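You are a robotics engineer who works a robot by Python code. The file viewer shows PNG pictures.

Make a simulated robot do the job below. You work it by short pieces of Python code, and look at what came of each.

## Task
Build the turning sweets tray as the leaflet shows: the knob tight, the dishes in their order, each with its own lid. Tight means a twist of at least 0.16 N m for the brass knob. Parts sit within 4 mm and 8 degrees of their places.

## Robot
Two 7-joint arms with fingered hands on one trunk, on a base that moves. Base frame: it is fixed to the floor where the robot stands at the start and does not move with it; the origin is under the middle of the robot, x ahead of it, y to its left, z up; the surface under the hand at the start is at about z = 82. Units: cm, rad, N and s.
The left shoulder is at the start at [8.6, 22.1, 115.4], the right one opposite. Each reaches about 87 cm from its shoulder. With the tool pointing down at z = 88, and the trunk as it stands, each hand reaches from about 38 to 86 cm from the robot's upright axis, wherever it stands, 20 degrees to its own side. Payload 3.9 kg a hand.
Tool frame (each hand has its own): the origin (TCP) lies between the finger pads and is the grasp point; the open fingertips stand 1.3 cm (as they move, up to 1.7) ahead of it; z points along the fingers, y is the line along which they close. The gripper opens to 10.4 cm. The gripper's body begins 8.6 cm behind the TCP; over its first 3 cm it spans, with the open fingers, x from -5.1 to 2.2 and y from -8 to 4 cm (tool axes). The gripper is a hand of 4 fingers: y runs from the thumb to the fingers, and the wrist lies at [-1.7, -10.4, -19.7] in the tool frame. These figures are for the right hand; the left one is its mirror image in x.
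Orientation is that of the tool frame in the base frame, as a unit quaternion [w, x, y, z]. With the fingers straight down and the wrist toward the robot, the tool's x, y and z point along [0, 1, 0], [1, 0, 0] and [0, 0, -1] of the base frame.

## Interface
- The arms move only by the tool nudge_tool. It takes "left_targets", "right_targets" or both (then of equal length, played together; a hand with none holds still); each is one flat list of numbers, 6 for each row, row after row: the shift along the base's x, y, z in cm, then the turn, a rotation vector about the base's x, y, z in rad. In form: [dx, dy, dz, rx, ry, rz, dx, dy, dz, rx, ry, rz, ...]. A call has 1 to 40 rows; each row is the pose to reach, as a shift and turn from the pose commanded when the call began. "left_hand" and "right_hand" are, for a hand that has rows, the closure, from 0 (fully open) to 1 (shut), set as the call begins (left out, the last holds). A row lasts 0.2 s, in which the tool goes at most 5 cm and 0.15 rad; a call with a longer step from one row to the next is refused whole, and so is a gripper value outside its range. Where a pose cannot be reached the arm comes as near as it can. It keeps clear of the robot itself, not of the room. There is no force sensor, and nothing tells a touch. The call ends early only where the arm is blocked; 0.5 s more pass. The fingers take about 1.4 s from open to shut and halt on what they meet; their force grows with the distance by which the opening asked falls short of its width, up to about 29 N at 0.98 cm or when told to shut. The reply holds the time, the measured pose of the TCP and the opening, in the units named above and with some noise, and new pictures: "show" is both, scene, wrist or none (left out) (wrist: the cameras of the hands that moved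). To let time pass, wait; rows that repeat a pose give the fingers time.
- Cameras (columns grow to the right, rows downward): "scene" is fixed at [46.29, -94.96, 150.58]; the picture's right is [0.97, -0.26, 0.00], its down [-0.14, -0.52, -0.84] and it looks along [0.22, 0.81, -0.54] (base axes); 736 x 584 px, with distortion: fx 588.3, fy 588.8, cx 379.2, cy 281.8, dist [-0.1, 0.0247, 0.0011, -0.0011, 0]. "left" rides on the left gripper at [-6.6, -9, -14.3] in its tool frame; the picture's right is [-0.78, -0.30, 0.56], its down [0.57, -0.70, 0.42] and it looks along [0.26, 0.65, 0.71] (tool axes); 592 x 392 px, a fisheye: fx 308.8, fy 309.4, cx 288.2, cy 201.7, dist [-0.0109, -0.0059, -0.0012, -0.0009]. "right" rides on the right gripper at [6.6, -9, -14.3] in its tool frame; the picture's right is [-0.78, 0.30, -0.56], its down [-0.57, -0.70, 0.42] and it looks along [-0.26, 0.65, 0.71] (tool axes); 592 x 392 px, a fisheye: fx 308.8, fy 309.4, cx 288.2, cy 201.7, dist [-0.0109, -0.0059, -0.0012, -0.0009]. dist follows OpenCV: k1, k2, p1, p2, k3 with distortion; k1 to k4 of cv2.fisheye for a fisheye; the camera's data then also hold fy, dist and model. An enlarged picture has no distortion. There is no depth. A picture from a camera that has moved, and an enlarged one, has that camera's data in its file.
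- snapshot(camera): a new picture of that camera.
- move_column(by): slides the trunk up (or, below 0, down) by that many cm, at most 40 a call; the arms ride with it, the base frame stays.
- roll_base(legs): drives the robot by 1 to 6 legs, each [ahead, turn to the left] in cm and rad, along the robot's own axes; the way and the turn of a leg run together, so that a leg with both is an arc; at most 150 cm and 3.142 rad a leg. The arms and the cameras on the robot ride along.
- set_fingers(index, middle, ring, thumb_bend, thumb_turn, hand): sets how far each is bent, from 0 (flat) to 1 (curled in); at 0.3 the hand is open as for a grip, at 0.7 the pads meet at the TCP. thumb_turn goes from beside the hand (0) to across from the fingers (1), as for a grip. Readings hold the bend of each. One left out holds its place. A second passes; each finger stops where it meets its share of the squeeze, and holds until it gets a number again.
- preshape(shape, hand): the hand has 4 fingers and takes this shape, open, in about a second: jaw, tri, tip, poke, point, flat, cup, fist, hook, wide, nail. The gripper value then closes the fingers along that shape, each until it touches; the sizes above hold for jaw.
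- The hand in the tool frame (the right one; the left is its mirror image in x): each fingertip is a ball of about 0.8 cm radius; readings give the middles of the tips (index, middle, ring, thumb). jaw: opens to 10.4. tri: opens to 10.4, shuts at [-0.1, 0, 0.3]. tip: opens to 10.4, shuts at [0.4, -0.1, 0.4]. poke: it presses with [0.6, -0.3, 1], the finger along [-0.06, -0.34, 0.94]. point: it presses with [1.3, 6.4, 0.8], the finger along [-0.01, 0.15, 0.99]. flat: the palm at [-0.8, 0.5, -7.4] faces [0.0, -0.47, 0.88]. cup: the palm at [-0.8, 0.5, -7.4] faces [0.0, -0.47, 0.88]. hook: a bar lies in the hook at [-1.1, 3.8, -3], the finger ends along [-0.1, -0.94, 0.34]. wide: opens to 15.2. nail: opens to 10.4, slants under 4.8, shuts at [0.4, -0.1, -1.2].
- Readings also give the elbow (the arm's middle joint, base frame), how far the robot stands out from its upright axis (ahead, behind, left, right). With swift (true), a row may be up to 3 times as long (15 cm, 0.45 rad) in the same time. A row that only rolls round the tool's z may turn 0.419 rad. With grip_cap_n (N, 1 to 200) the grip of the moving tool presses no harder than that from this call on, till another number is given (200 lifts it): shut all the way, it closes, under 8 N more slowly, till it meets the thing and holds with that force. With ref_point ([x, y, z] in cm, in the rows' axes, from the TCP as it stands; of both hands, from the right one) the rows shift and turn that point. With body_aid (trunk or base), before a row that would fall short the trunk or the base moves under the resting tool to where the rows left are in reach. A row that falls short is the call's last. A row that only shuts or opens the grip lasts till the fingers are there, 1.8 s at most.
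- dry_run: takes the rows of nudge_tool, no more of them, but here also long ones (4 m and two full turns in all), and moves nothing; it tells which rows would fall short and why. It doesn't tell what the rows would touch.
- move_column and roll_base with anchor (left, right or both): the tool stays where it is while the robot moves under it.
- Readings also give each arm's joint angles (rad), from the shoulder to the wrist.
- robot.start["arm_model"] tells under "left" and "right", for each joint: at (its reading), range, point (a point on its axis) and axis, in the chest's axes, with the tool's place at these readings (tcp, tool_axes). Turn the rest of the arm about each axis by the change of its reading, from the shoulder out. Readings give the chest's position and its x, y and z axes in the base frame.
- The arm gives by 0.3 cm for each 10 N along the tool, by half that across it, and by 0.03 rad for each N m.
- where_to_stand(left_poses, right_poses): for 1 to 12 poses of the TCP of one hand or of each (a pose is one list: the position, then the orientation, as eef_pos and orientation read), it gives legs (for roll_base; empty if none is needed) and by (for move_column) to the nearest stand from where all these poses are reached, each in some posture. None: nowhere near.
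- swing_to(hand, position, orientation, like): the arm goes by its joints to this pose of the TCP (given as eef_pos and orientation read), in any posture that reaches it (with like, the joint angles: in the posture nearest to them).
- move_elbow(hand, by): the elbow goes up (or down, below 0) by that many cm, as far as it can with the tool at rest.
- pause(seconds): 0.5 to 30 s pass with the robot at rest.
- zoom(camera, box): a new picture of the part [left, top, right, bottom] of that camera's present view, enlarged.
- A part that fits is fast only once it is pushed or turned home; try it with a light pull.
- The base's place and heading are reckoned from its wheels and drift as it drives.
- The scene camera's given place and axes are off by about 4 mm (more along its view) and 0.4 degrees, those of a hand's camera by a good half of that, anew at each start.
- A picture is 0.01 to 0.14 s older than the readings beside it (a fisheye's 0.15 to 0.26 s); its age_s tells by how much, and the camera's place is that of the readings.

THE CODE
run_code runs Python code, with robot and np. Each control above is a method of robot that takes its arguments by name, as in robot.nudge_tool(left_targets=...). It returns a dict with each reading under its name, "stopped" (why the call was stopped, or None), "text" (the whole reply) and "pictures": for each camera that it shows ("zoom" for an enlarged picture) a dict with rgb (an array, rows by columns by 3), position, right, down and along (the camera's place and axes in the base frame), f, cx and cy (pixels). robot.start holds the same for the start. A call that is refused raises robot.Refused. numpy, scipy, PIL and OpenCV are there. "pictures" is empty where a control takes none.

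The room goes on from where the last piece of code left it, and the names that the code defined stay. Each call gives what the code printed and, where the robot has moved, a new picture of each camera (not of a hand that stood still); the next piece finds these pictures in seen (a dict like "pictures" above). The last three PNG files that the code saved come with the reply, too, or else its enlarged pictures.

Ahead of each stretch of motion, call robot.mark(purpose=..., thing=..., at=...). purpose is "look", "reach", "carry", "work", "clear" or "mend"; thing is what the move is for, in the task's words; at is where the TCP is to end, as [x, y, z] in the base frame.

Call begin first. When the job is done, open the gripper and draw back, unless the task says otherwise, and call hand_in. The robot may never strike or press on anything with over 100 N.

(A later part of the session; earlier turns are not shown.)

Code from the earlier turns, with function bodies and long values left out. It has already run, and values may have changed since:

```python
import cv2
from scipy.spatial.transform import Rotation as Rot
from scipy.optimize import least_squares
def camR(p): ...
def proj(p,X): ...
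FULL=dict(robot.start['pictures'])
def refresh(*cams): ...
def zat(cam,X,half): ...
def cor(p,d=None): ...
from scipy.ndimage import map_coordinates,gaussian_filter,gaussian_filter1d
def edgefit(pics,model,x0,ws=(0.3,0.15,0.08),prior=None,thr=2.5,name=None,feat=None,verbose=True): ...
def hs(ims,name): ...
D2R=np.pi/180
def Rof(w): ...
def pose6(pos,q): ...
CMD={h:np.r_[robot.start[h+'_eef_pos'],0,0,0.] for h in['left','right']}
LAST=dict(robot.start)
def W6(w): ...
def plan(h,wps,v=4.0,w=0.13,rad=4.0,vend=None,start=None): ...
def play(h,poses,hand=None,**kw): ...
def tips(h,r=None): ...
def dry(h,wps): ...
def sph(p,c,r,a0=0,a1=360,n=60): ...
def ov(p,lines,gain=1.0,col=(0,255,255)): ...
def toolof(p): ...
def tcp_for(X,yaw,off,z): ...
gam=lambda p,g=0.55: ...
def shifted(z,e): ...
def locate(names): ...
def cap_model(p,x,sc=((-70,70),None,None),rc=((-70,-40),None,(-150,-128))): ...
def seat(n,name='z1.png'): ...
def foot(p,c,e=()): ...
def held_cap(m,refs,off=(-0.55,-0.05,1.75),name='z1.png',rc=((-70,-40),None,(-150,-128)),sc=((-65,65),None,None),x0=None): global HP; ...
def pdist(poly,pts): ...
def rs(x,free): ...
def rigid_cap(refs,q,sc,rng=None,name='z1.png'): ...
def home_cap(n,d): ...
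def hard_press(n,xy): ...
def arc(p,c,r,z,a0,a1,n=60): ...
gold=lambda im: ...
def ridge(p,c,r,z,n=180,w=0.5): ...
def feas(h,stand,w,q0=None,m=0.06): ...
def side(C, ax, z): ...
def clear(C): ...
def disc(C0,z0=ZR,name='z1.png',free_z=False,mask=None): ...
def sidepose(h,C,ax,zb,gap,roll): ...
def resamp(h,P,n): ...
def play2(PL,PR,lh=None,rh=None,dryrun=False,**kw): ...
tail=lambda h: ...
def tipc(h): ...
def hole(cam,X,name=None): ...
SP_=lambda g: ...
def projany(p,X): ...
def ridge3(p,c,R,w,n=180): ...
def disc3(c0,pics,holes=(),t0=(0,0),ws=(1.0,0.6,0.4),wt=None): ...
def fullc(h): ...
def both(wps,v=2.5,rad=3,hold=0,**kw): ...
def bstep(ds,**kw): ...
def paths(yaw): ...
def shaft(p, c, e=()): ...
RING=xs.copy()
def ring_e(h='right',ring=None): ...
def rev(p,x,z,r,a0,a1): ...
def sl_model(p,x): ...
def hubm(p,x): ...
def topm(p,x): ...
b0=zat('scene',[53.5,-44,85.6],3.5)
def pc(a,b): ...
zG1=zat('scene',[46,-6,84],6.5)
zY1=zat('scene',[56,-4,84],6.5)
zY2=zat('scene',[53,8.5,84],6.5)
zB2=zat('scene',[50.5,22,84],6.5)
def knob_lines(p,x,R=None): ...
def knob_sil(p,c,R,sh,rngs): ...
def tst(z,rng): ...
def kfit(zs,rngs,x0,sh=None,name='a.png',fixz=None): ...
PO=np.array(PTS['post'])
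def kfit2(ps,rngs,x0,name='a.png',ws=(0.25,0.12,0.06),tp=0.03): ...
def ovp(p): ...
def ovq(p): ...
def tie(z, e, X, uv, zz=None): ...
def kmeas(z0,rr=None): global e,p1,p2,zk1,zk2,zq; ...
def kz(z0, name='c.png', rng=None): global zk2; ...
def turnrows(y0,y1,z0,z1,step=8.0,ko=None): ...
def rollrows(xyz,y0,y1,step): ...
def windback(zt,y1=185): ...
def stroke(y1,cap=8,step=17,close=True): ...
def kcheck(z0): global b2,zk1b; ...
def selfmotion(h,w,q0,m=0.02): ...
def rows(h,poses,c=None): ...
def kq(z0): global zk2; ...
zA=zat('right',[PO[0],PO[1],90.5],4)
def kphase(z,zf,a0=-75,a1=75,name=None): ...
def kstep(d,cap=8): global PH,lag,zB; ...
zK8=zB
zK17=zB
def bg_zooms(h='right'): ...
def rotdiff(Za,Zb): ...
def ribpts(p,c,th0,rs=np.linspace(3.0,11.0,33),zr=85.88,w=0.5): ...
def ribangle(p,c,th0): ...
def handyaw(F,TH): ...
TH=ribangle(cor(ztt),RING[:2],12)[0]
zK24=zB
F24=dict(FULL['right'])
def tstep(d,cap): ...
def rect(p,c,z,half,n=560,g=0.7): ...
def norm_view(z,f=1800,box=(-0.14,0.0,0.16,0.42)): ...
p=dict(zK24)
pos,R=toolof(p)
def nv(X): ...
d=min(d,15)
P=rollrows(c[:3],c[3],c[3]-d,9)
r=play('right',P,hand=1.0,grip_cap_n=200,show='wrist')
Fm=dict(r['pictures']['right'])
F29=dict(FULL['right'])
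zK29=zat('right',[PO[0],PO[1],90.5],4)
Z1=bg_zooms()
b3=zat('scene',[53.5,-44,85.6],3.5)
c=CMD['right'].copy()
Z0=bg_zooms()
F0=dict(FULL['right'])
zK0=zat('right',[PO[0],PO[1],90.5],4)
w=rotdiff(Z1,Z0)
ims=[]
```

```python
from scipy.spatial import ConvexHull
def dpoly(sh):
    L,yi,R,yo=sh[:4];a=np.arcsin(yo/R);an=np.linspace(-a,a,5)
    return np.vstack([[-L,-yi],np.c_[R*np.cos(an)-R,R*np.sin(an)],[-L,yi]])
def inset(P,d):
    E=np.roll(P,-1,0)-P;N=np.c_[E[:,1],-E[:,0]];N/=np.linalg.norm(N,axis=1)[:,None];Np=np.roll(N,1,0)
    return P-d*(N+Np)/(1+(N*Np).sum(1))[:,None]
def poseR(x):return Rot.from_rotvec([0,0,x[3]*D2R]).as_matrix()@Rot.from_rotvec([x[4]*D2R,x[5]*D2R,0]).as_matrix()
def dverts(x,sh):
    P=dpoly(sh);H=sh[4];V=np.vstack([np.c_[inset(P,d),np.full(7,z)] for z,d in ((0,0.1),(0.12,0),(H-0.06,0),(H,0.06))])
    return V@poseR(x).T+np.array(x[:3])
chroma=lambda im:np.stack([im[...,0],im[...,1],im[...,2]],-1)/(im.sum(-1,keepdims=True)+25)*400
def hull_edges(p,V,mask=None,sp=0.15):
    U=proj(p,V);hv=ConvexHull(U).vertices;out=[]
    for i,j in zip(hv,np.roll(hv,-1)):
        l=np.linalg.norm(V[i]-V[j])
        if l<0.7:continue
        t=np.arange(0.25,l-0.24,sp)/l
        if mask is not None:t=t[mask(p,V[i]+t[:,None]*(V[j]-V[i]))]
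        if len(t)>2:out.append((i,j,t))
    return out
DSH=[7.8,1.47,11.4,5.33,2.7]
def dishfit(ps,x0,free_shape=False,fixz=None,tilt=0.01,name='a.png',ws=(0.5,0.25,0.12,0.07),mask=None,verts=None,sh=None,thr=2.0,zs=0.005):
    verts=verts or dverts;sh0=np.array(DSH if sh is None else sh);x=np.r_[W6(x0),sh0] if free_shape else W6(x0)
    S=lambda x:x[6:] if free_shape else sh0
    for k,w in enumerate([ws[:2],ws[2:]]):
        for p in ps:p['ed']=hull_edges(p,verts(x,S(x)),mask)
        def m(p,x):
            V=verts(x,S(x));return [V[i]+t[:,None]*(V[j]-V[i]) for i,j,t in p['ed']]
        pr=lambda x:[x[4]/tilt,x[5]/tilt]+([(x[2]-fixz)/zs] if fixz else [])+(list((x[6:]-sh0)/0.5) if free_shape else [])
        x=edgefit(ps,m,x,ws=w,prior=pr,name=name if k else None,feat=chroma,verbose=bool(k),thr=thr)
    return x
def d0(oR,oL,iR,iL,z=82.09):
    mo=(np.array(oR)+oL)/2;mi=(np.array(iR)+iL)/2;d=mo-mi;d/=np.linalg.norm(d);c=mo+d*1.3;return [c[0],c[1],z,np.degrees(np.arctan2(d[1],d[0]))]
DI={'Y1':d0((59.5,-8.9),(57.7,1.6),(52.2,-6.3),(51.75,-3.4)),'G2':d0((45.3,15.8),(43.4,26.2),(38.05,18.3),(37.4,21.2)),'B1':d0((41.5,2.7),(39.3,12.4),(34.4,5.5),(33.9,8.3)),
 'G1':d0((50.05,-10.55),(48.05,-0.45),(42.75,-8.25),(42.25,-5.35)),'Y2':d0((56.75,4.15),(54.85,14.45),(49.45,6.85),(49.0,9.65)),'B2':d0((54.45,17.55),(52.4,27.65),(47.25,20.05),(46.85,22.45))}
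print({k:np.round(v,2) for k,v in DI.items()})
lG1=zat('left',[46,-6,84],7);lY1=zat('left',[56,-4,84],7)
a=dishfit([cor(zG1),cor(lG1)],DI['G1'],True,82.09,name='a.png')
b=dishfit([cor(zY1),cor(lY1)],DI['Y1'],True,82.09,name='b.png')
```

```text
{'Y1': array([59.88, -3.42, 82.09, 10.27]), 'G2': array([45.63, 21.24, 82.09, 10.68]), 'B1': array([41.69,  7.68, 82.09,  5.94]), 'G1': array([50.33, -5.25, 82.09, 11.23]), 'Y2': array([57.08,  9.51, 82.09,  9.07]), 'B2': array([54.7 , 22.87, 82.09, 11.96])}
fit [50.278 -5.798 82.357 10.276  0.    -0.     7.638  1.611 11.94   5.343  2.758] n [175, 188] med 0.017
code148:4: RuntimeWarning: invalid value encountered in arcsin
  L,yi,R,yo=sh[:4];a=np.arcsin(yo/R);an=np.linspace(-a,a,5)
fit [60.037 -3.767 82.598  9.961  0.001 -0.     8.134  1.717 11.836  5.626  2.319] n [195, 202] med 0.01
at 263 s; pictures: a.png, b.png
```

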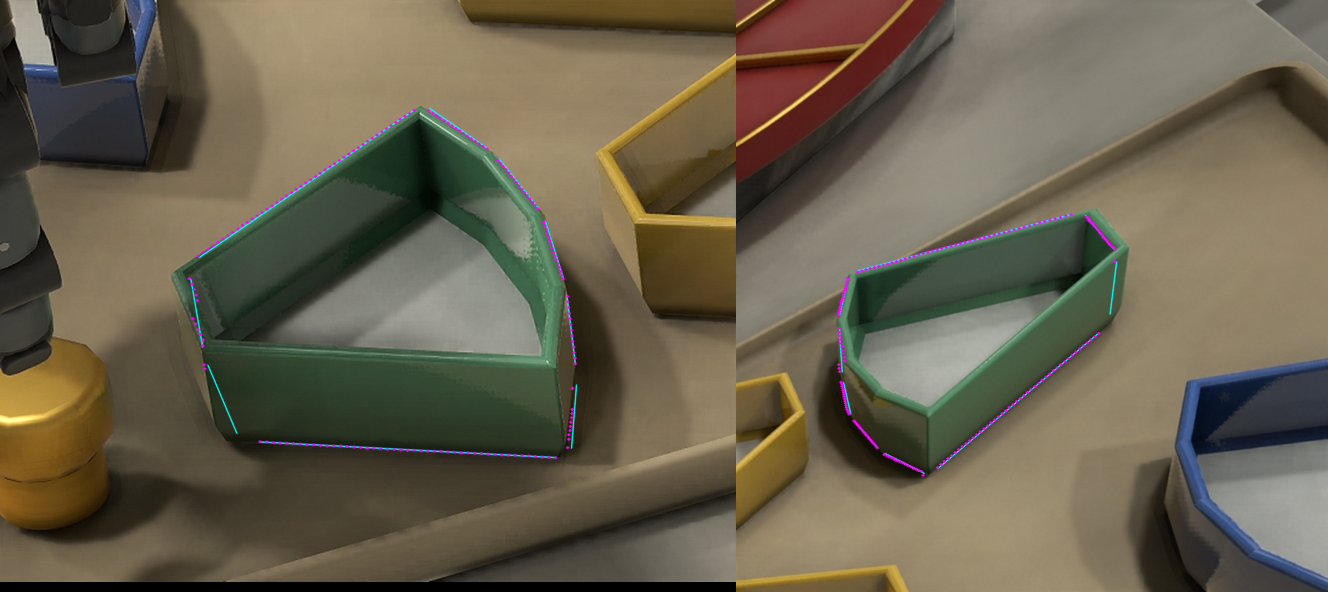

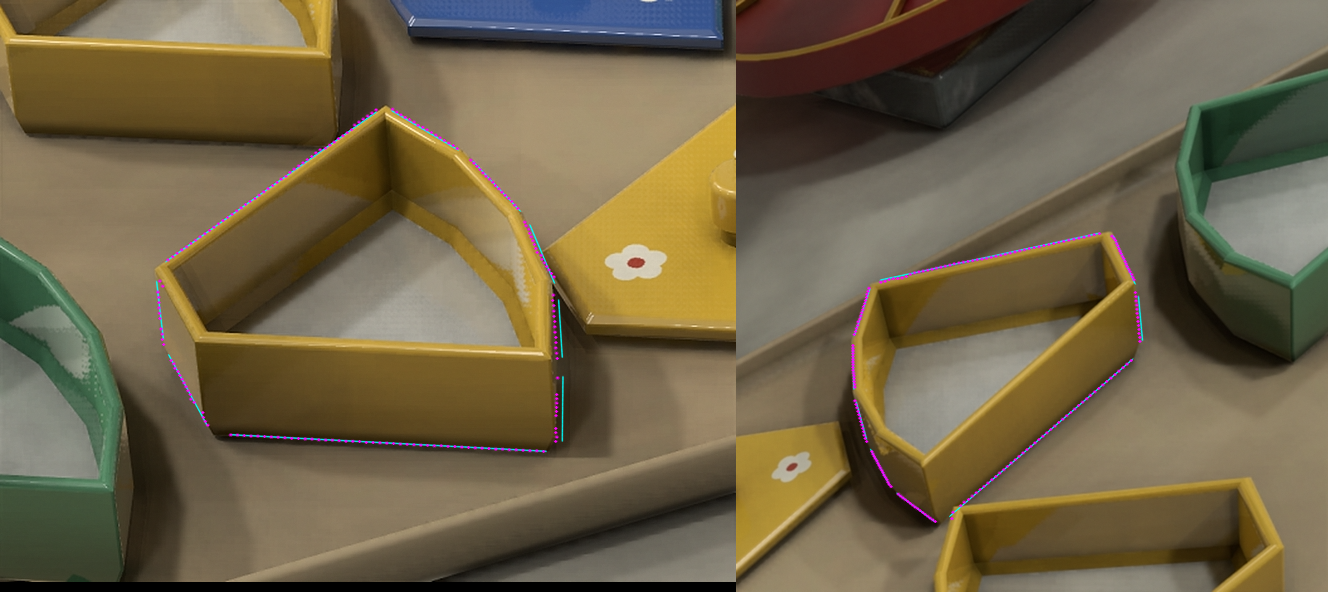

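```python
def efit(pics,model,x0,sig,ws=(0.3,0.15,0.08),thr=2.0,name=None,feat=None,off=None,verbose=True,retopo=None):
    # sig: prior sigma per parameter (0 = fixed, inf = free); off: sigma (cm) of a sideways shift of each picture
    x0=np.array(x0,float);x=x0.copy();sig=np.array(sig,float);fr=sig>0;off=[0]*len(pics) if off is None else off;O=np.zeros((len(pics),2));of=[i for i,o in enumerate(off) if o>0]
    ims=[gaussian_filter((feat(p['rgb'].astype(float)) if feat else p['rgb'].astype(float)),(1,1,0)) for p in pics]
    for w in ws:
        if retopo:retopo(x)
        data=[]
        for n_,(p,im) in enumerate(zip(pics,ims)):
            Ls=model(p,x);s=p['f']/((np.vstack(Ls).mean(0)-p['position'])@p['along']);U=[proj(p,L)+O[n_]*s for L in Ls];N=[]
            for u in U:
                t=np.gradient(u,axis=0);t/=np.linalg.norm(t,axis=1)[:,None]+1e-9;N.append(np.c_[-t[:,1],t[:,0]])
            U=np.vstack(U);N=np.vstack(N);m=max(w*s,2.5)
            k=np.arange(-m-1,m+1.01,0.5);Q=U[:,None]+k[None,:,None]*N[:,None]
            pr=np.stack([map_coordinates(im[...,c],[Q[...,1],Q[...,0]],order=1,mode='nearest') for c in range(im.shape[2])],-1)
            g=np.linalg.norm(np.gradient(pr,axis=1),axis=2)*2;j=np.argmax(g*np.exp(-0.5*(k/(1.5*m))**2),1);ii=np.arange(len(j))
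            ok=(j>0)&(j<len(k)-1)&(g[ii,j]>thr)&(U[:,0]>3)&(U[:,1]>3)&(U[:,0]<im.shape[1]-4)&(U[:,1]<im.shape[0]-4)
            j=np.clip(j,1,len(k)-2);a,b,c=g[ii,j-1],g[ii,j],g[ii,j+1];o=np.clip(0.5*(a-c)/(a-2*b+c-1e-9),-1,1)*0.5
            data.append((p,U+(k[j]+o)[:,None]*N,N,ok,s))
        fs=max(0.015,w/5)
        def unpack(v):
            y=x.copy();y[fr]=v[:fr.sum()];O2=np.zeros_like(O);O2[of]=v[fr.sum():].reshape(-1,2);return y,O2
        def raw(v):
            y,O2=unpack(v);return np.concatenate([((((np.vstack([proj(p,L) for L in model(p,y)])-E)/s+O2[n_])*N).sum(1))[ok] for n_,(p,E,N,ok,s) in enumerate(data)])
        def res(v):
            y,O2=unpack(v);r=raw(v)/fs;r=np.sign(r)*np.sqrt(np.log1p(r*r))*fs/0.06
            return np.r_[r,((y-x0)/np.where(fr,sig,1))[fr],(O2[of]/np.array(off)[of][:,None]).ravel()]
        so=least_squares(res,np.r_[x[fr],O[of].ravel()],x_scale=0.1,max_nfev=40);x,O=unpack(so.x);rr=raw(so.x)
    if verbose:print('fit',x.round(3),'n',[int(d[3].sum()) for d in data],'med',round(float(np.median(abs(rr))),3),'off',O[of].round(2).tolist())
    if name:
        outs=[]
        for n_,(p,E,N,ok,s) in enumerate(data):
            im=gam(p,0.8)['rgb'].copy()
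            for L in model(p,x):cv2.polylines(im,[((proj(p,L)+O[n_]*s)*16).astype(np.int32)],False,(0,255,255),1,cv2.LINE_AA,4)
            for e in E[ok]:cv2.circle(im,(int(e[0]*16),int(e[1]*16)),12,(255,0,255),-1,cv2.LINE_AA,4)
            outs.append(im)
        hs(outs,name)
    return x
def dverts(x,sh):
    P=dpoly(sh);H=sh[4];V=np.vstack([np.c_[inset(P,d),np.full(7,z)] for z,d in ((0,0.2),(0.25,0),(H-0.04,0.01),(H,0.05),(H-0.02,sh[5]-0.02))])
    return V@poseR(x).T+np.array(x[:3])
def dish_edges(p,x,sh,mask=None,sp=0.15):
    V=dverts(x,sh);out=hull_edges(p,V[:28],mask,sp);Vi=V[28:]
    for i in range(7):
        j=(i+1)%7;e=Vi[j]-Vi[i];n=np.array([e[1],-e[0],0]);v=p['position']-Vi[i]
        if n@v/np.linalg.norm(n)/np.linalg.norm(v)>0.25:
            l=np.linalg.norm(e);t=np.arange(0.3,l-0.29,sp)/l
            # keep points that have the liner behind them
            X=Vi[i]+t[:,None]*e;d=X-p['position'];G=X+d*((x[2]+0.3-X[:,2])/d[:,2])[:,None];g=(G-x[:3])@poseR(x);Pn=inset(dpoly(sh),0.6).astype(np.float32)
            k=np.array([cv2.pointPolygonTest(Pn,(float(a),float(b)),False)>0 for a,b,_ in g])
            if mask is not None:k&=mask(p,X)
            if k.sum()>2:out.append((28+i,28+j,t[k]))
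    return out
DSH=[8.0,1.6,11.5,5.45,2.7,0.25]
def dishfit(ps,x0,sig=(9,9,0,99,0,0),shsig=None,off=None,name='a.png',ws=(0.5,0.25,0.12,0.07),mask=None,thr=2.0,verbose=True):
    def topo(x):
        for p in ps:p['ed']=dish_edges(p,x[:6],x[6:],mask)
    def m(p,x):
        V=dverts(x[:6],x[6:]);return [V[i]+t[:,None]*(V[j]-V[i]) for i,j,t in p['ed']]
    return efit(ps,m,np.r_[W6(x0),DSH],list(sig)+list(shsig or [0]*6),ws,thr,name,chroma,off,verbose,topo)
ss=[0.3,0.3,0.3,0.3,0.2,0.05]
a=dishfit([cor(zG1),cor(lG1)],[50.3,-5.6,82.09,10.2],shsig=ss,off=[0,0.3],name='a.png')
b=dishfit([cor(zY1),cor(lY1)],[59.95,-3.5,82.09,10],shsig=ss,off=[0,0.3],name='b.png')
lY2=zat('left',[53,9,84],7);lB2=zat('left',[50.5,22,84],7)
c=dishfit([cor(zY2),cor(lY2)],[57.1,9.4,82.09,10],shsig=ss,off=[0,0.3],name=None)
d=dishfit([cor(zB2),cor(lB2)],[54.7,22.7,82.09,10],shsig=ss,off=[0,0.3],name='c.png')
```

```text
fit [50.277 -5.521 82.09   9.995  0.     0.     8.057  1.467 11.435  5.35   2.788  0.287] n [232, 263] med 0.008 off [[-0.14, -0.33]]
fit [59.941 -3.468 82.09   9.947  0.     0.     8.069  1.443 11.228  5.338  2.812  0.271] n [239, 253] med 0.007 off [[-0.1, -0.33]]
fit [57.176  9.465 82.09  10.229  0.     0.     8.087  1.444 11.238  5.33   2.807  0.294] n [242, 259] med 0.011 off [[-0.08, -0.36]]
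fit [54.774 22.856 82.09  10.441  0.     0.     8.117  1.373 11.301  5.273  2.871  0.204] n [205, 241] med 0.01 off [[-0.14, -0.38]]
at 263 s; pictures: a.png, b.png, c.png
```

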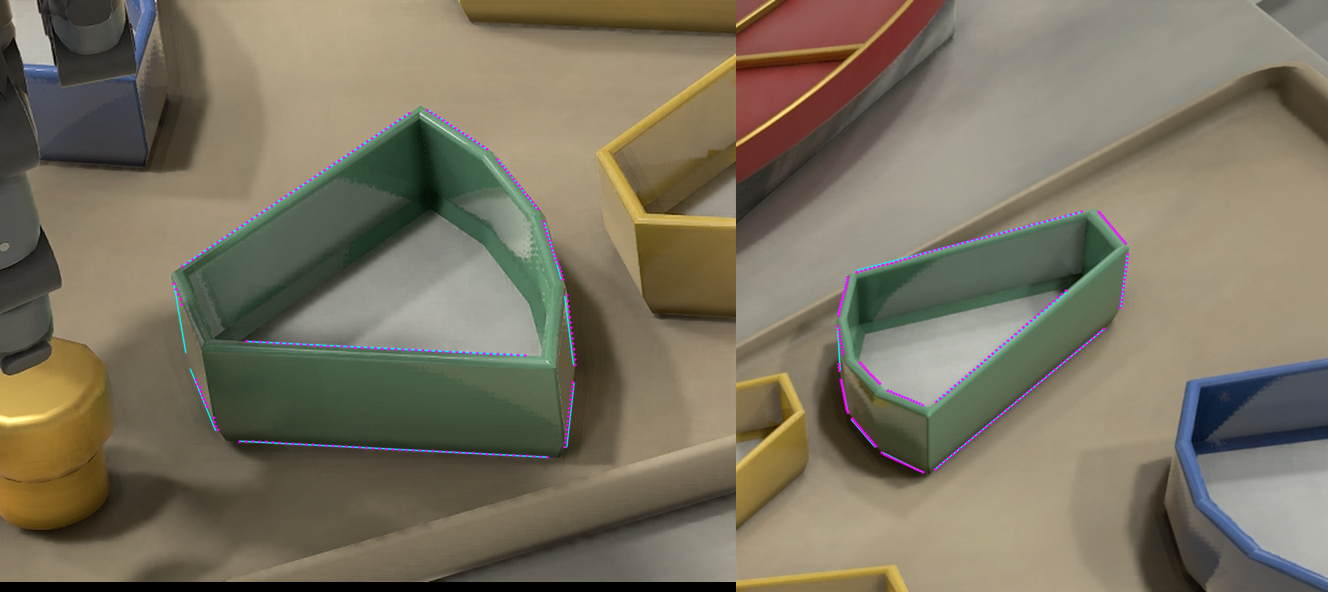

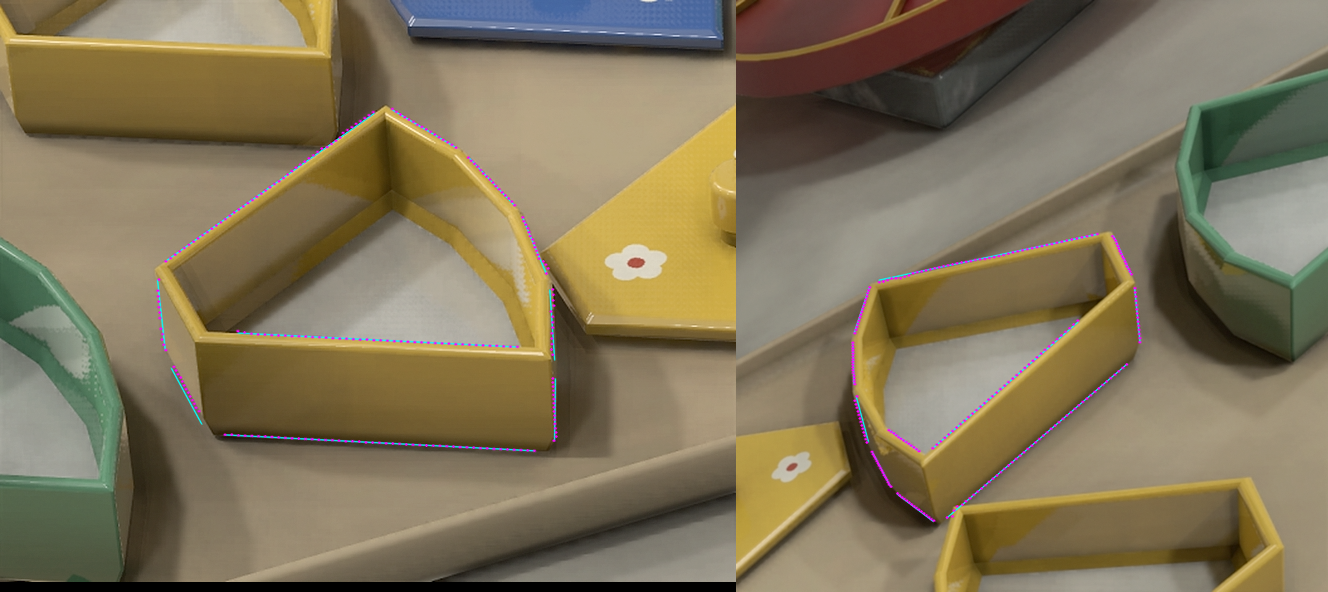

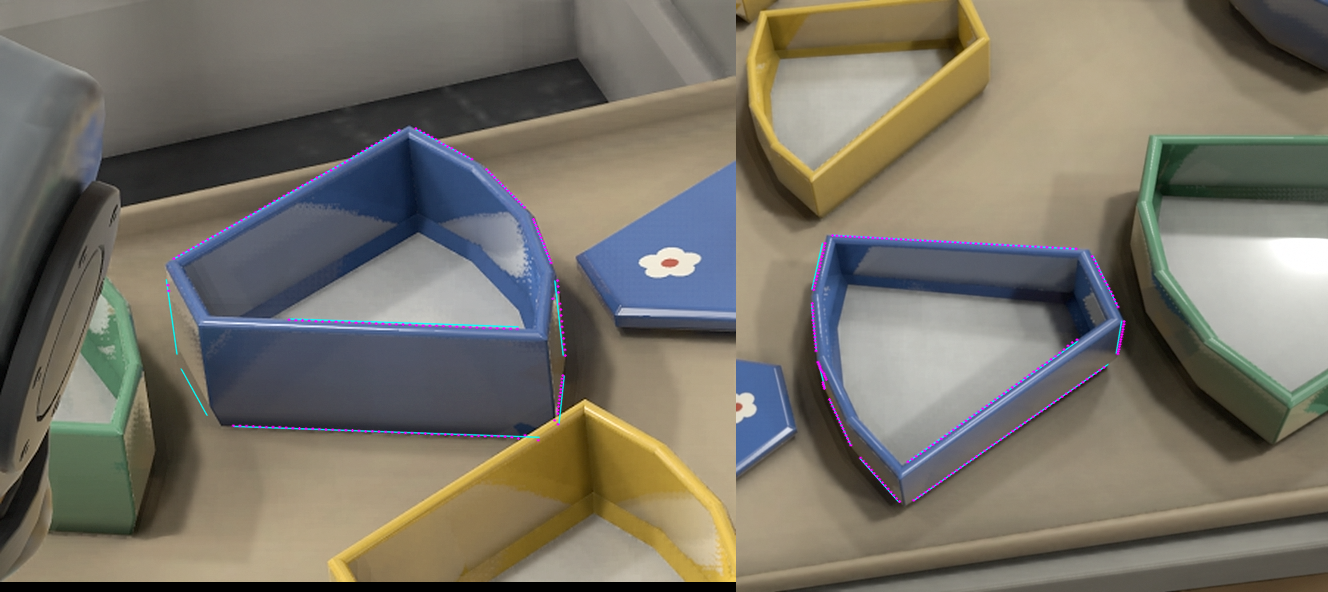

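```python
DSH=[8.07,1.45,11.38,5.34,2.8,0.28]
DI['G1']=list(a[:4]);DI['Y1']=list(b[:4]);DI['Y2']=list(c[:4]);DI['B2']=list(d[:4])
DO=(-0.05,0.15)
c=CMD['right'].copy();D=DI['Y1'];t=tcp_for(D,D[3],DO,88.3)
wp=[[c[0],c[1],96.5,c[3]],[57.5,-18,96.5,-50],[t[0],t[1],91.5,t[3]],t]
dry('right',wp)
robot.mark(purpose='reach',thing='yellow dish',at=[t[0],t[1],84.8])
P=plan('right',wp,v=4,w=0.145,rad=2.5);print(len(P),P[:4].round(1))
play('right',list(P)+[P[-1]]*1,grip_cap_n=20)
refresh('scene','right','left')
def dcen(D):return np.array(D[:3])+poseR(W6(D))@[-4,0,1.5]
zr=zat('right',dcen(D),7);zs=zat('scene',dcen(D),7)
x=dishfit([cor(zs),cor(zr)],D,off=[0,0.3]);print(LAST['right_elbow'])
```

```text
[np.float64(59.78478879117916), np.float64(-3.444636662416629), 88.3, np.float64(9.946787892554351)] every row is in reach
19 [[  55.9  -33.1   93.9 -119.     0.     0. ]
 [  56.   -31.9   96.3 -113.3    0.     0. ]
 [  56.2  -30.1   96.5 -105.2    0.     0. ]
 [  56.4  -28.3   96.5  -97.2    0.     0. ]]
right t 266.8 cmd [59.78 -3.44 88.3   9.95  0.    0.  ] err [ 0.03 -0.08  0.    0.19  0.07  0.09] w 4.5 stop None
   ["right joints allow a turn about the tool's z of: [2.094, -0.698]"]
fit [59.916 -3.461 82.09  10.436  0.     0.     8.07   1.45  11.38   5.34   2.8    0.28 ] n [231, 226] med 0.017 off [[0.2, 0.12]]
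[34.21, -35.42, 121.26]
at 267 s; pictures: scene, right, a.png
```

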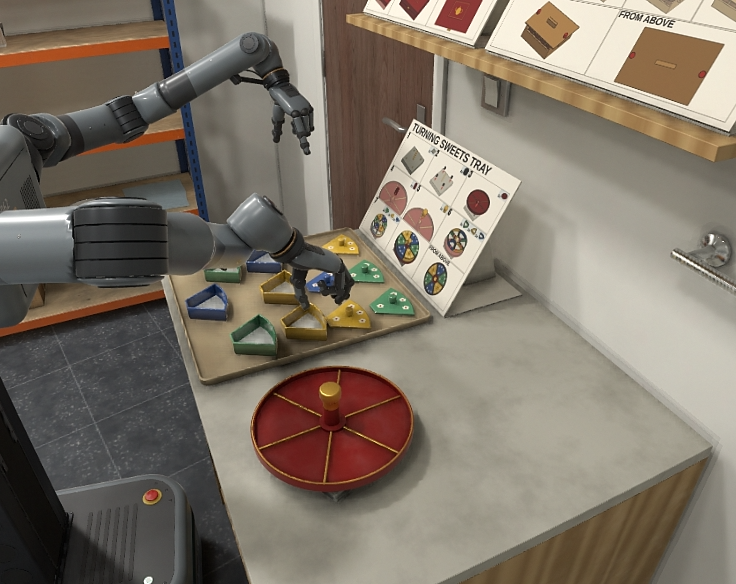

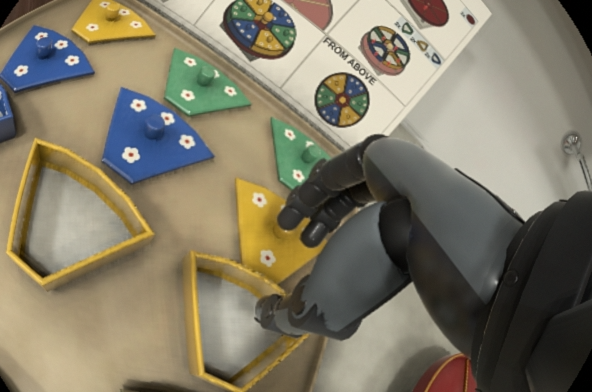

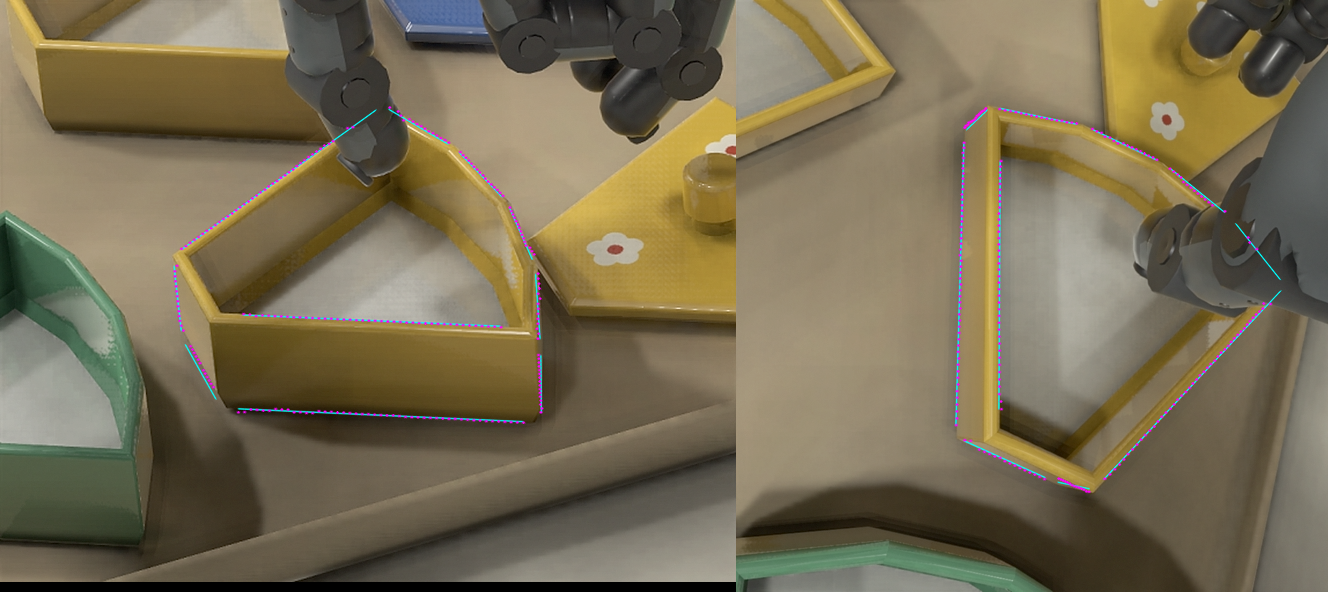

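```python
def intool(z,x):
    pos,R=toolof(z);Rd=R.T@poseR(W6(x[:6]));o=(np.array(x[:3])+poseR(W6(x[:6]))@[0,0,DSH[4]]-pos)@R
    return o.round(3),np.degrees([np.arctan2(Rd[0,0],Rd[1,0]),np.arcsin(Rd[2,0]),np.arcsin(Rd[2,1])]).round(2)
xh=dishfit([cor(zr)],x[:4],sig=(9,9,9,99,0,0),name=None);print(intool(zr,xh))
ztt=zat('scene',[55.9,-33.16,86],13); print(ribangle(cor(ztt),RING[:2],12.8))
zkn=zat('scene',[PO[0],PO[1],89.5],4.5);hs([ztt,zkn],'a.png')
```

```text
fit [60.245 -3.665 81.532 10.39   0.     0.     8.07   1.45  11.38   5.34   2.8    0.28 ] n [218] med 0.011 off []
(array([-0.377,  0.426,  4.022]), array([ 0.34, -0.08, -0.05]))
(array([ 55.955, -33.007,  12.812]), 175, np.float64(0.003990409537014017))
at 267 s; pictures: a.png
```

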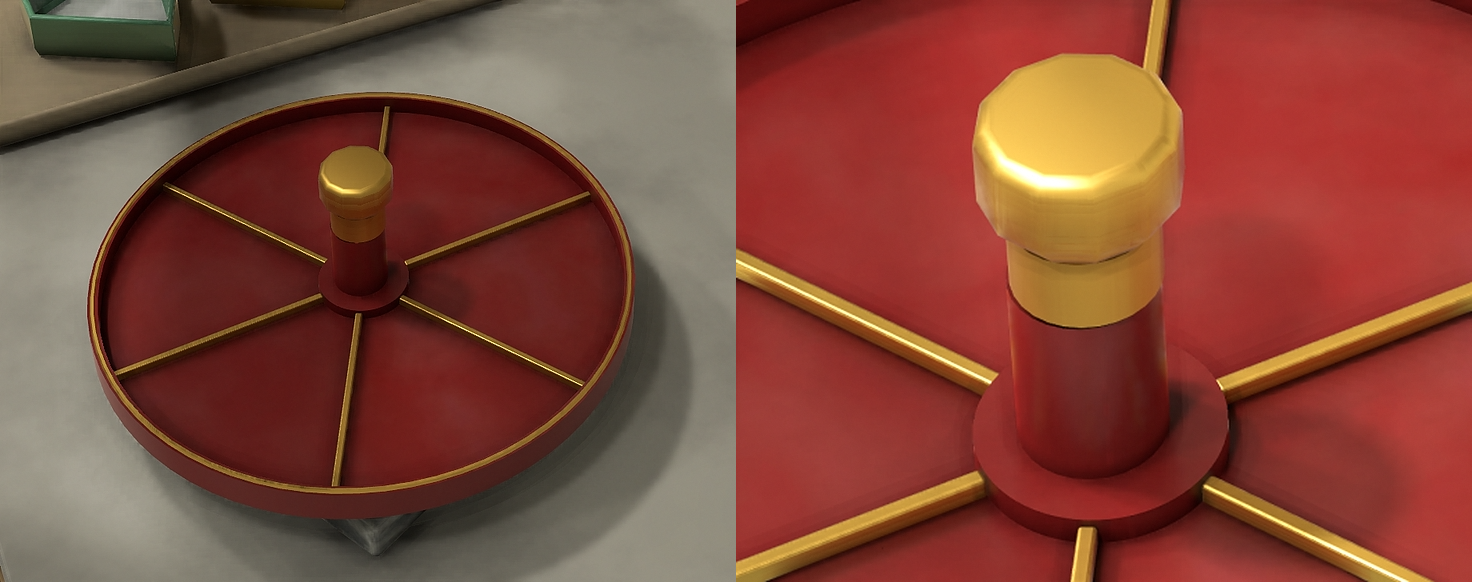

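```python
D=[59.93,-3.5,82.09,10.2];t=tcp_for(D,D[3],DO,84.85)
P=plan('right',[t],v=1.6);play('right',list(P)+[P[-1]],hand=0.77)
refresh('scene','right')
V=np.array([D[0],D[1],84.3]);zs=zat('scene',V,3.5);zr=zat('right',V,4)
T=tips('right');print(T.round(2))
hs([ov(gam(cor(zs),0.7),[sph(cor(zs),q,0.8) for q in T]) if 'sph' in globals() else zs,gam(zr,0.7)],'a.png')
```

```text
right t 268.2 cmd [59.77 -3.48 84.85 10.2   0.    0.  ] err [ 0.02 -0.05  0.06 -0.22  0.07  0.09] w 2.4 stop None
   ["right joints allow a turn about the tool's z of: [2.094, -0.698]"]
[[61.62 -2.27 84.5 ]
 [61.91 -4.16 84.61]
 [59.59 -6.61 90.29]
 [57.84 -3.92 84.61]]
at 268 s; pictures: scene, right, a.png
```

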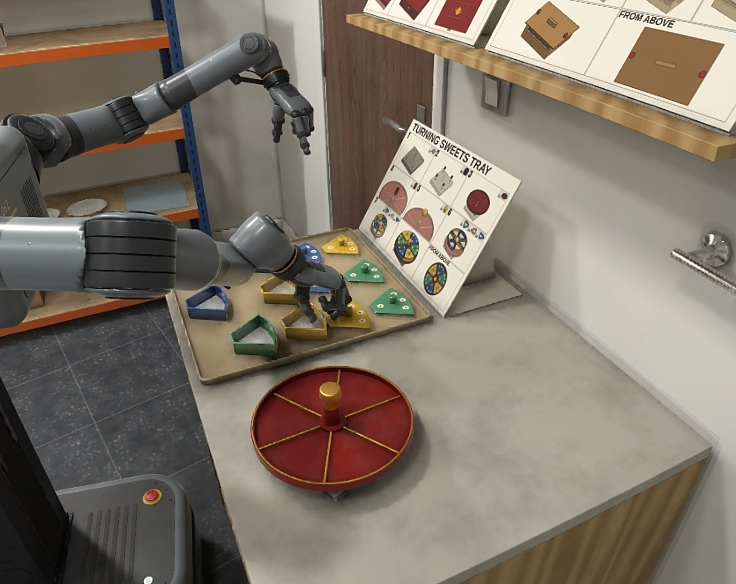

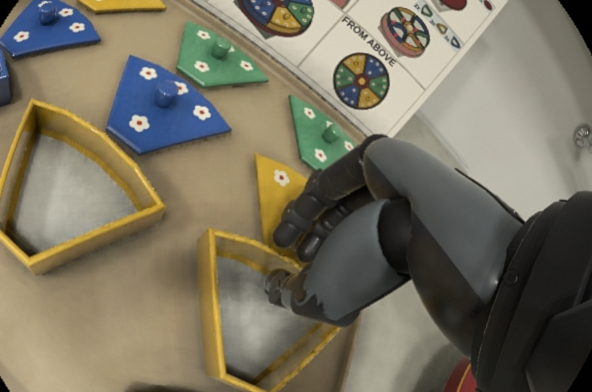

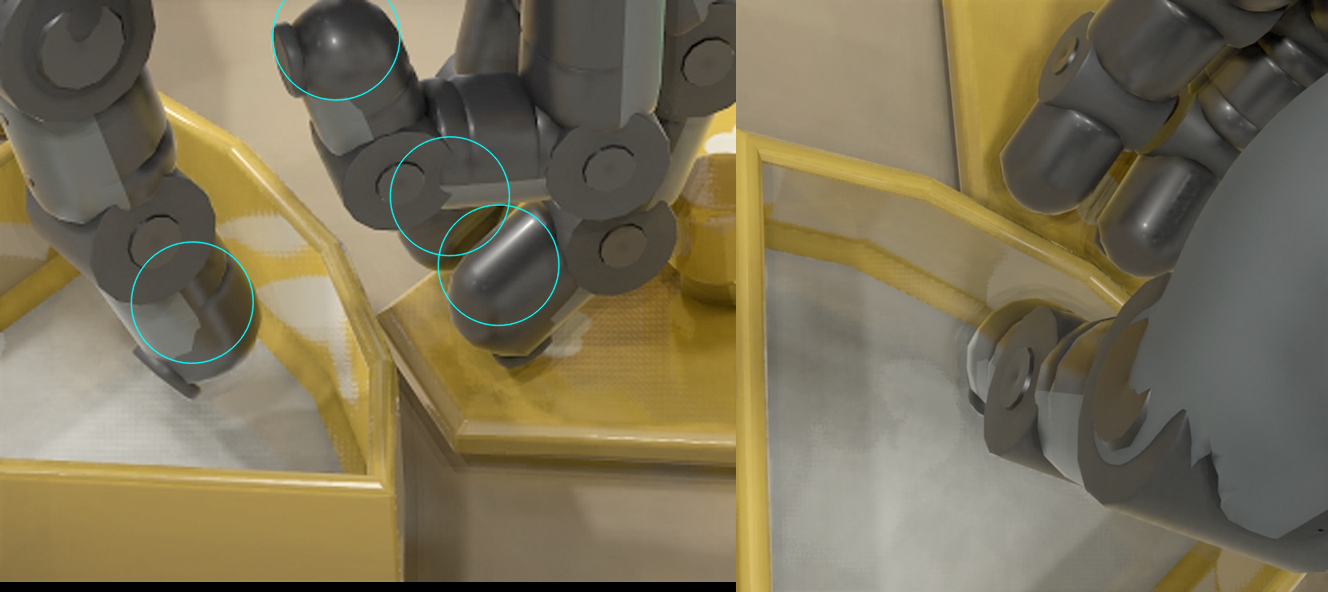

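```python
c=CMD['right'].copy()
play('right',[c[:4]],hand=1.0,grip_cap_n=12)
refresh('scene','right');zs=zat('scene',dcen(D),7);zr=zat('right',dcen(D),7)
x=dishfit([cor(zs),cor(zr)],D,sig=(9,9,0.3,99,5,5),off=[0,0.3]);print(LAST['right_fingertips'])
zs2=zat('scene',V,3.5);hs([gam(zs2,0.7)],'b.png')
```

```text
right t 269.7 cmd [59.77 -3.48 84.85 10.2   0.    0.  ] err [ 0.03 -0.07  0.06 -0.22  0.07  0.09] w 0.03 stop None
   ["right joints allow a turn about the tool's z of: [2.094, -0.698]"]
fit [59.85  -3.637 82.174  9.857  0.105  0.465  8.07   1.45  11.38   5.34   2.8    0.28 ] n [226, 217] med 0.013 off [[0.15, -0.02]]
[[0.65, 0.67, 0.37], [-1.17, 0.54, 0.38], [-3.04, -0.66, -5.51], [-0.04, -0.95, 0.28]]
at 270 s; pictures: scene, right, a.png, b.png
```

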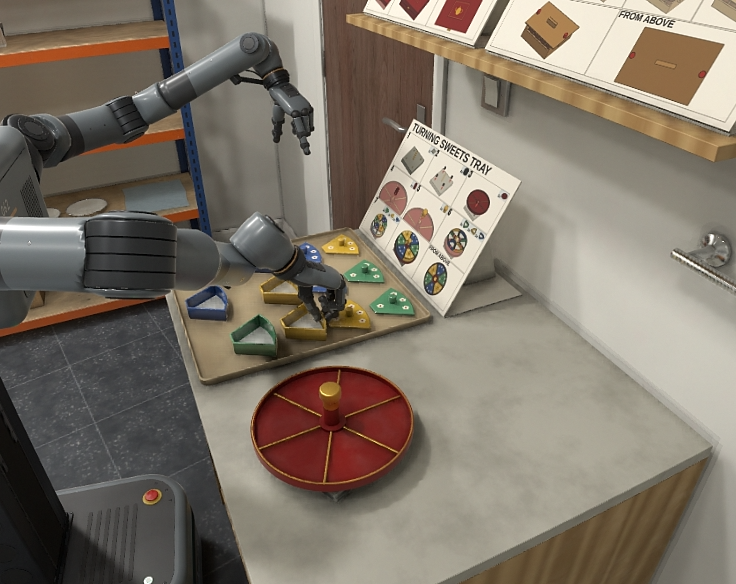

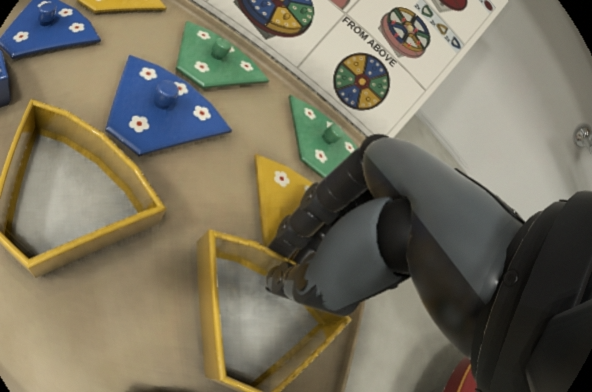

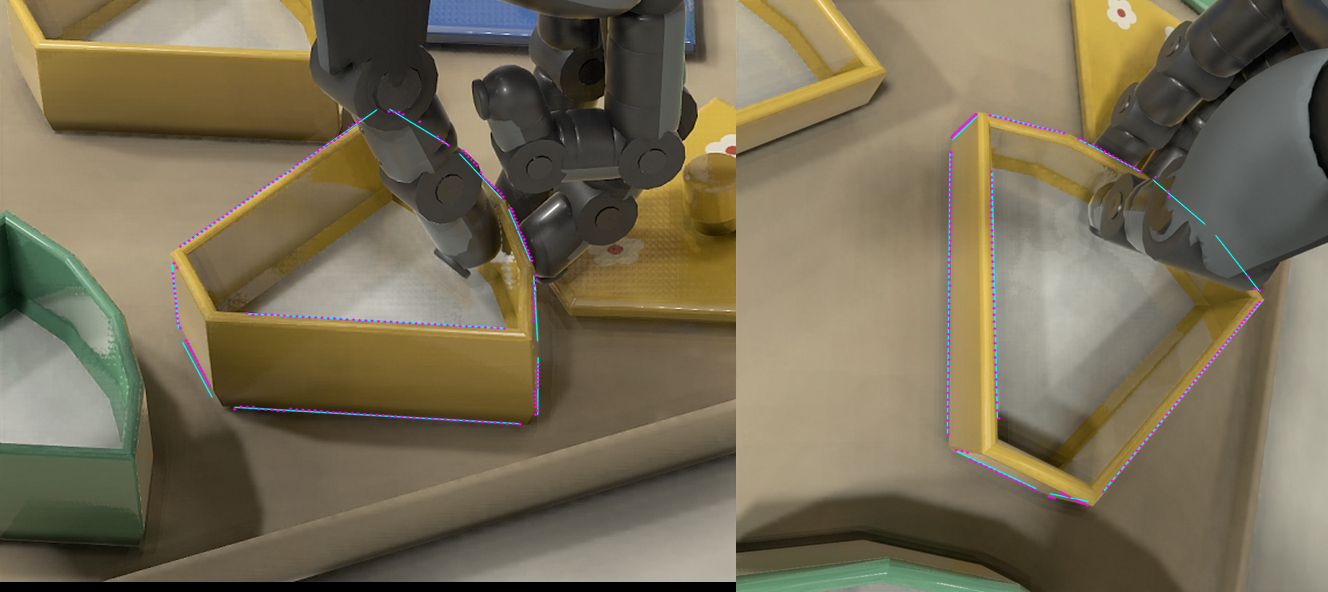

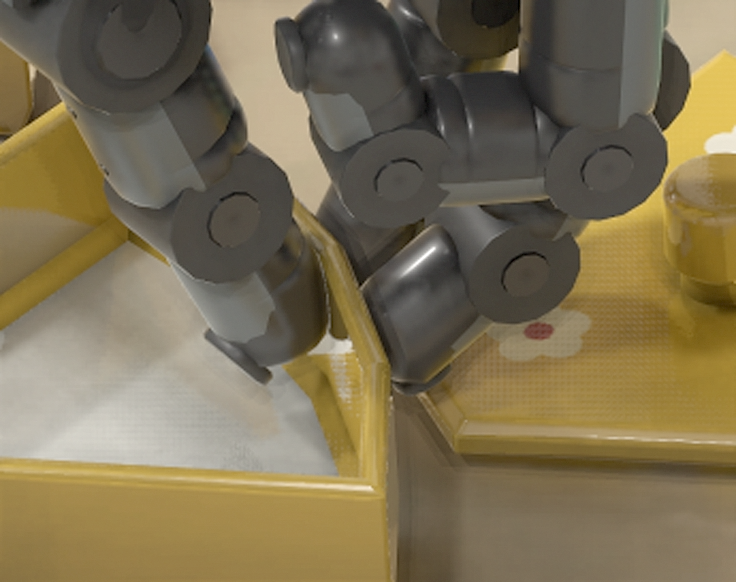

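```python
TC=np.array([55.945,-33.09]);FLOOR=85.73
def sector(a,r=11.4):return [TC[0]+r*np.cos(a*D2R),TC[1]+r*np.sin(a*D2R),FLOOR,a]
S=sector(-77.2)
robot.mark(purpose='carry',thing='yellow dish',at=[S[0],S[1],88.5])
c=CMD['right'].copy();P=plan('right',[[c[0],c[1],89,c[3]]],v=2);play('right',list(P)+[P[-1]])
Dn=[x[0],x[1],x[2]+4.1,x[3]]
refresh('scene','right');zs=zat('scene',dcen(Dn),7);zr=zat('right',dcen(Dn),7)
x=dishfit([cor(zs),cor(zr)],Dn,sig=(9,9,0.3,99,9,9),off=[0,0.2]);print(LAST['right_fingertips'],intool(zr,x))
```

```text
right t 271.1 cmd [59.77 -3.48 89.   10.2   0.    0.  ] err [-0.01 -0.07 -0.08 -0.22 -0.09  0.07] w 0.03 stop None
   ["right joints allow a turn about the tool's z of: [2.094, -0.698]"]
fit [60.134 -3.43  86.103 -0.077  0.052 -7.412  8.07   1.45  11.38   5.34   2.8    0.28 ] n [226, 212] med 0.013 off [[0.46, 0.02]]
[[0.69, 0.76, 0.32], [-1.1, 0.42, 0.41], [-3.0, -0.47, -6.36], [-0.04, -0.95, 0.28]] (array([ 0.077, -0.114,  0.086]), array([-10.13,  -7.38,  -0.06]))
at 271 s; pictures: scene, right, a.png
```

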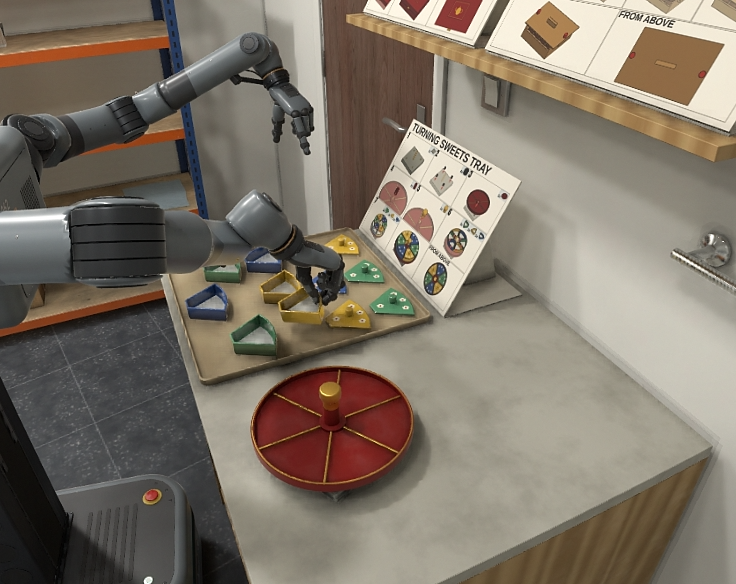

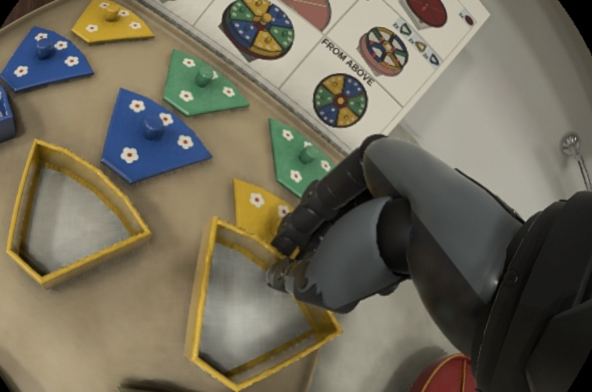

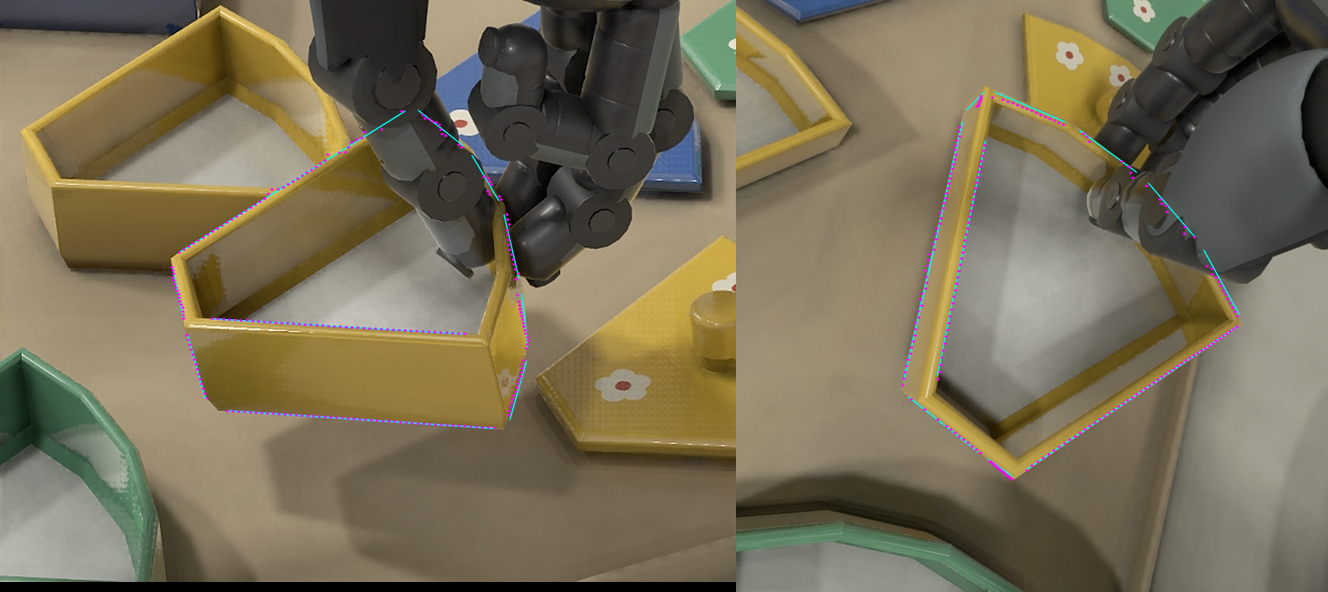

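```python
def p6(pos,R,yaw_near):
    q=Rot.from_matrix(R).as_quat();m=pose6(pos,[q[3],*q[:3]]);m[3]+=360*round((yaw_near-m[3])/360);return m
def retarget(h,xnow,xgoal,c=None):
    # tool command that takes the held thing from pose xnow to xgoal (poses as in dishfit)
    c=CMD[h] if c is None else c;xn=W6(xnow[:6]);xg=W6(xgoal[:6]);dR=poseR(xg)@poseR(xn).T
    return p6(xg[:3]+dR@(c[:3]-xn[:3]),dR@Rof(c),c[3]+xg[3]-xn[3])
c=CMD['right'].copy();G=retarget('right',x,[S[0],S[1],FLOOR+2.2,S[3]]);print(G.round(2))
hi=G.copy();hi[2]=93.5
wp=[[c[0]+1,c[1]-3,93,c[3]],[68,-24,94,-8,G[4]/2,G[5]/2],[66.5,-40,94,-40,G[4],G[5]],hi,G]
dry('right',wp)
P=plan('right',wp,v=3.5,w=0.12,rad=6);print(len(P))
```

```text
[ 58.43 -44.23  90.85 -66.92   7.3    1.27]
[ 58.43  -44.232  90.85  -66.923   7.303   1.271] every row is in reach
18
at 271 s; pictures: scene
```

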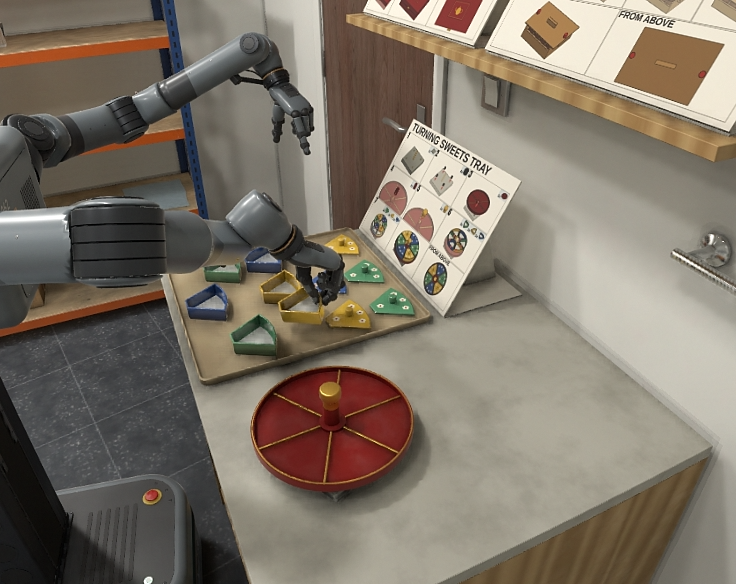

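```python
def clear_knob(h,P,xnow,c=None,verts=None):
    c=CMD[h] if c is None else c;V=dverts(W6(xnow[:6]),DSH)[:28] if verts is None else verts;Vt=(V-c[:3])@Rof(c);out=[]
    for p in P:
        W=Vt@Rof(p).T+p[:3];hp=cv2.convexHull(W[:,:2].astype(np.float32));d=-cv2.pointPolygonTest(hp,(float(PO[0]),float(PO[1])),True)-1.65
        out.append((round(max(d,W[:,2].min()-92.9),1),round(W[:,2].min(),1)))
    return out
ck=clear_knob('right',P,x);print(ck)
if min(k[0] for k in ck)>1.2:
    play('right',list(P)+[P[-1]],hand=1.0,grip_cap_n=20)
    Dn=[S[0],S[1],FLOOR+2.2,S[3]]
    refresh('scene','right');zs=zat('scene',dcen(Dn),8);zr=zat('right',dcen(Dn),8);e=ring_e('right')
    x=dishfit([cor(zs),shifted(zr,e)],Dn,sig=(9,9,0.5,99,9,9),off=[0,0.1],ws=(0.7,0.35,0.15,0.07));print(LAST['right_fingertips'],intool(zr,x))
```

```text
[(22.1, np.float64(86.2)), (19.9, np.float64(88.4)), (17.2, np.float64(89.3)), (14.6, np.float64(89.6)), (12.3, np.float64(89.9)), (10.3, np.float64(90.2)), (8.6, np.float64(90.4)), (6.9, np.float64(90.6)), (5.2, np.float64(90.7)), (3.7, np.float64(90.8)), (2.8, np.float64(90.9)), (2.1, np.float64(91.0)), (1.7, np.float64(91.0)), (1.4, np.float64(90.9)), (1.2, np.float64(90.7)), (1.4, np.float64(90.2)), (1.6, np.float64(88.7)), (1.6, np.float64(87.9))]
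at 271 s; pictures: none, as the robot has not moved
```

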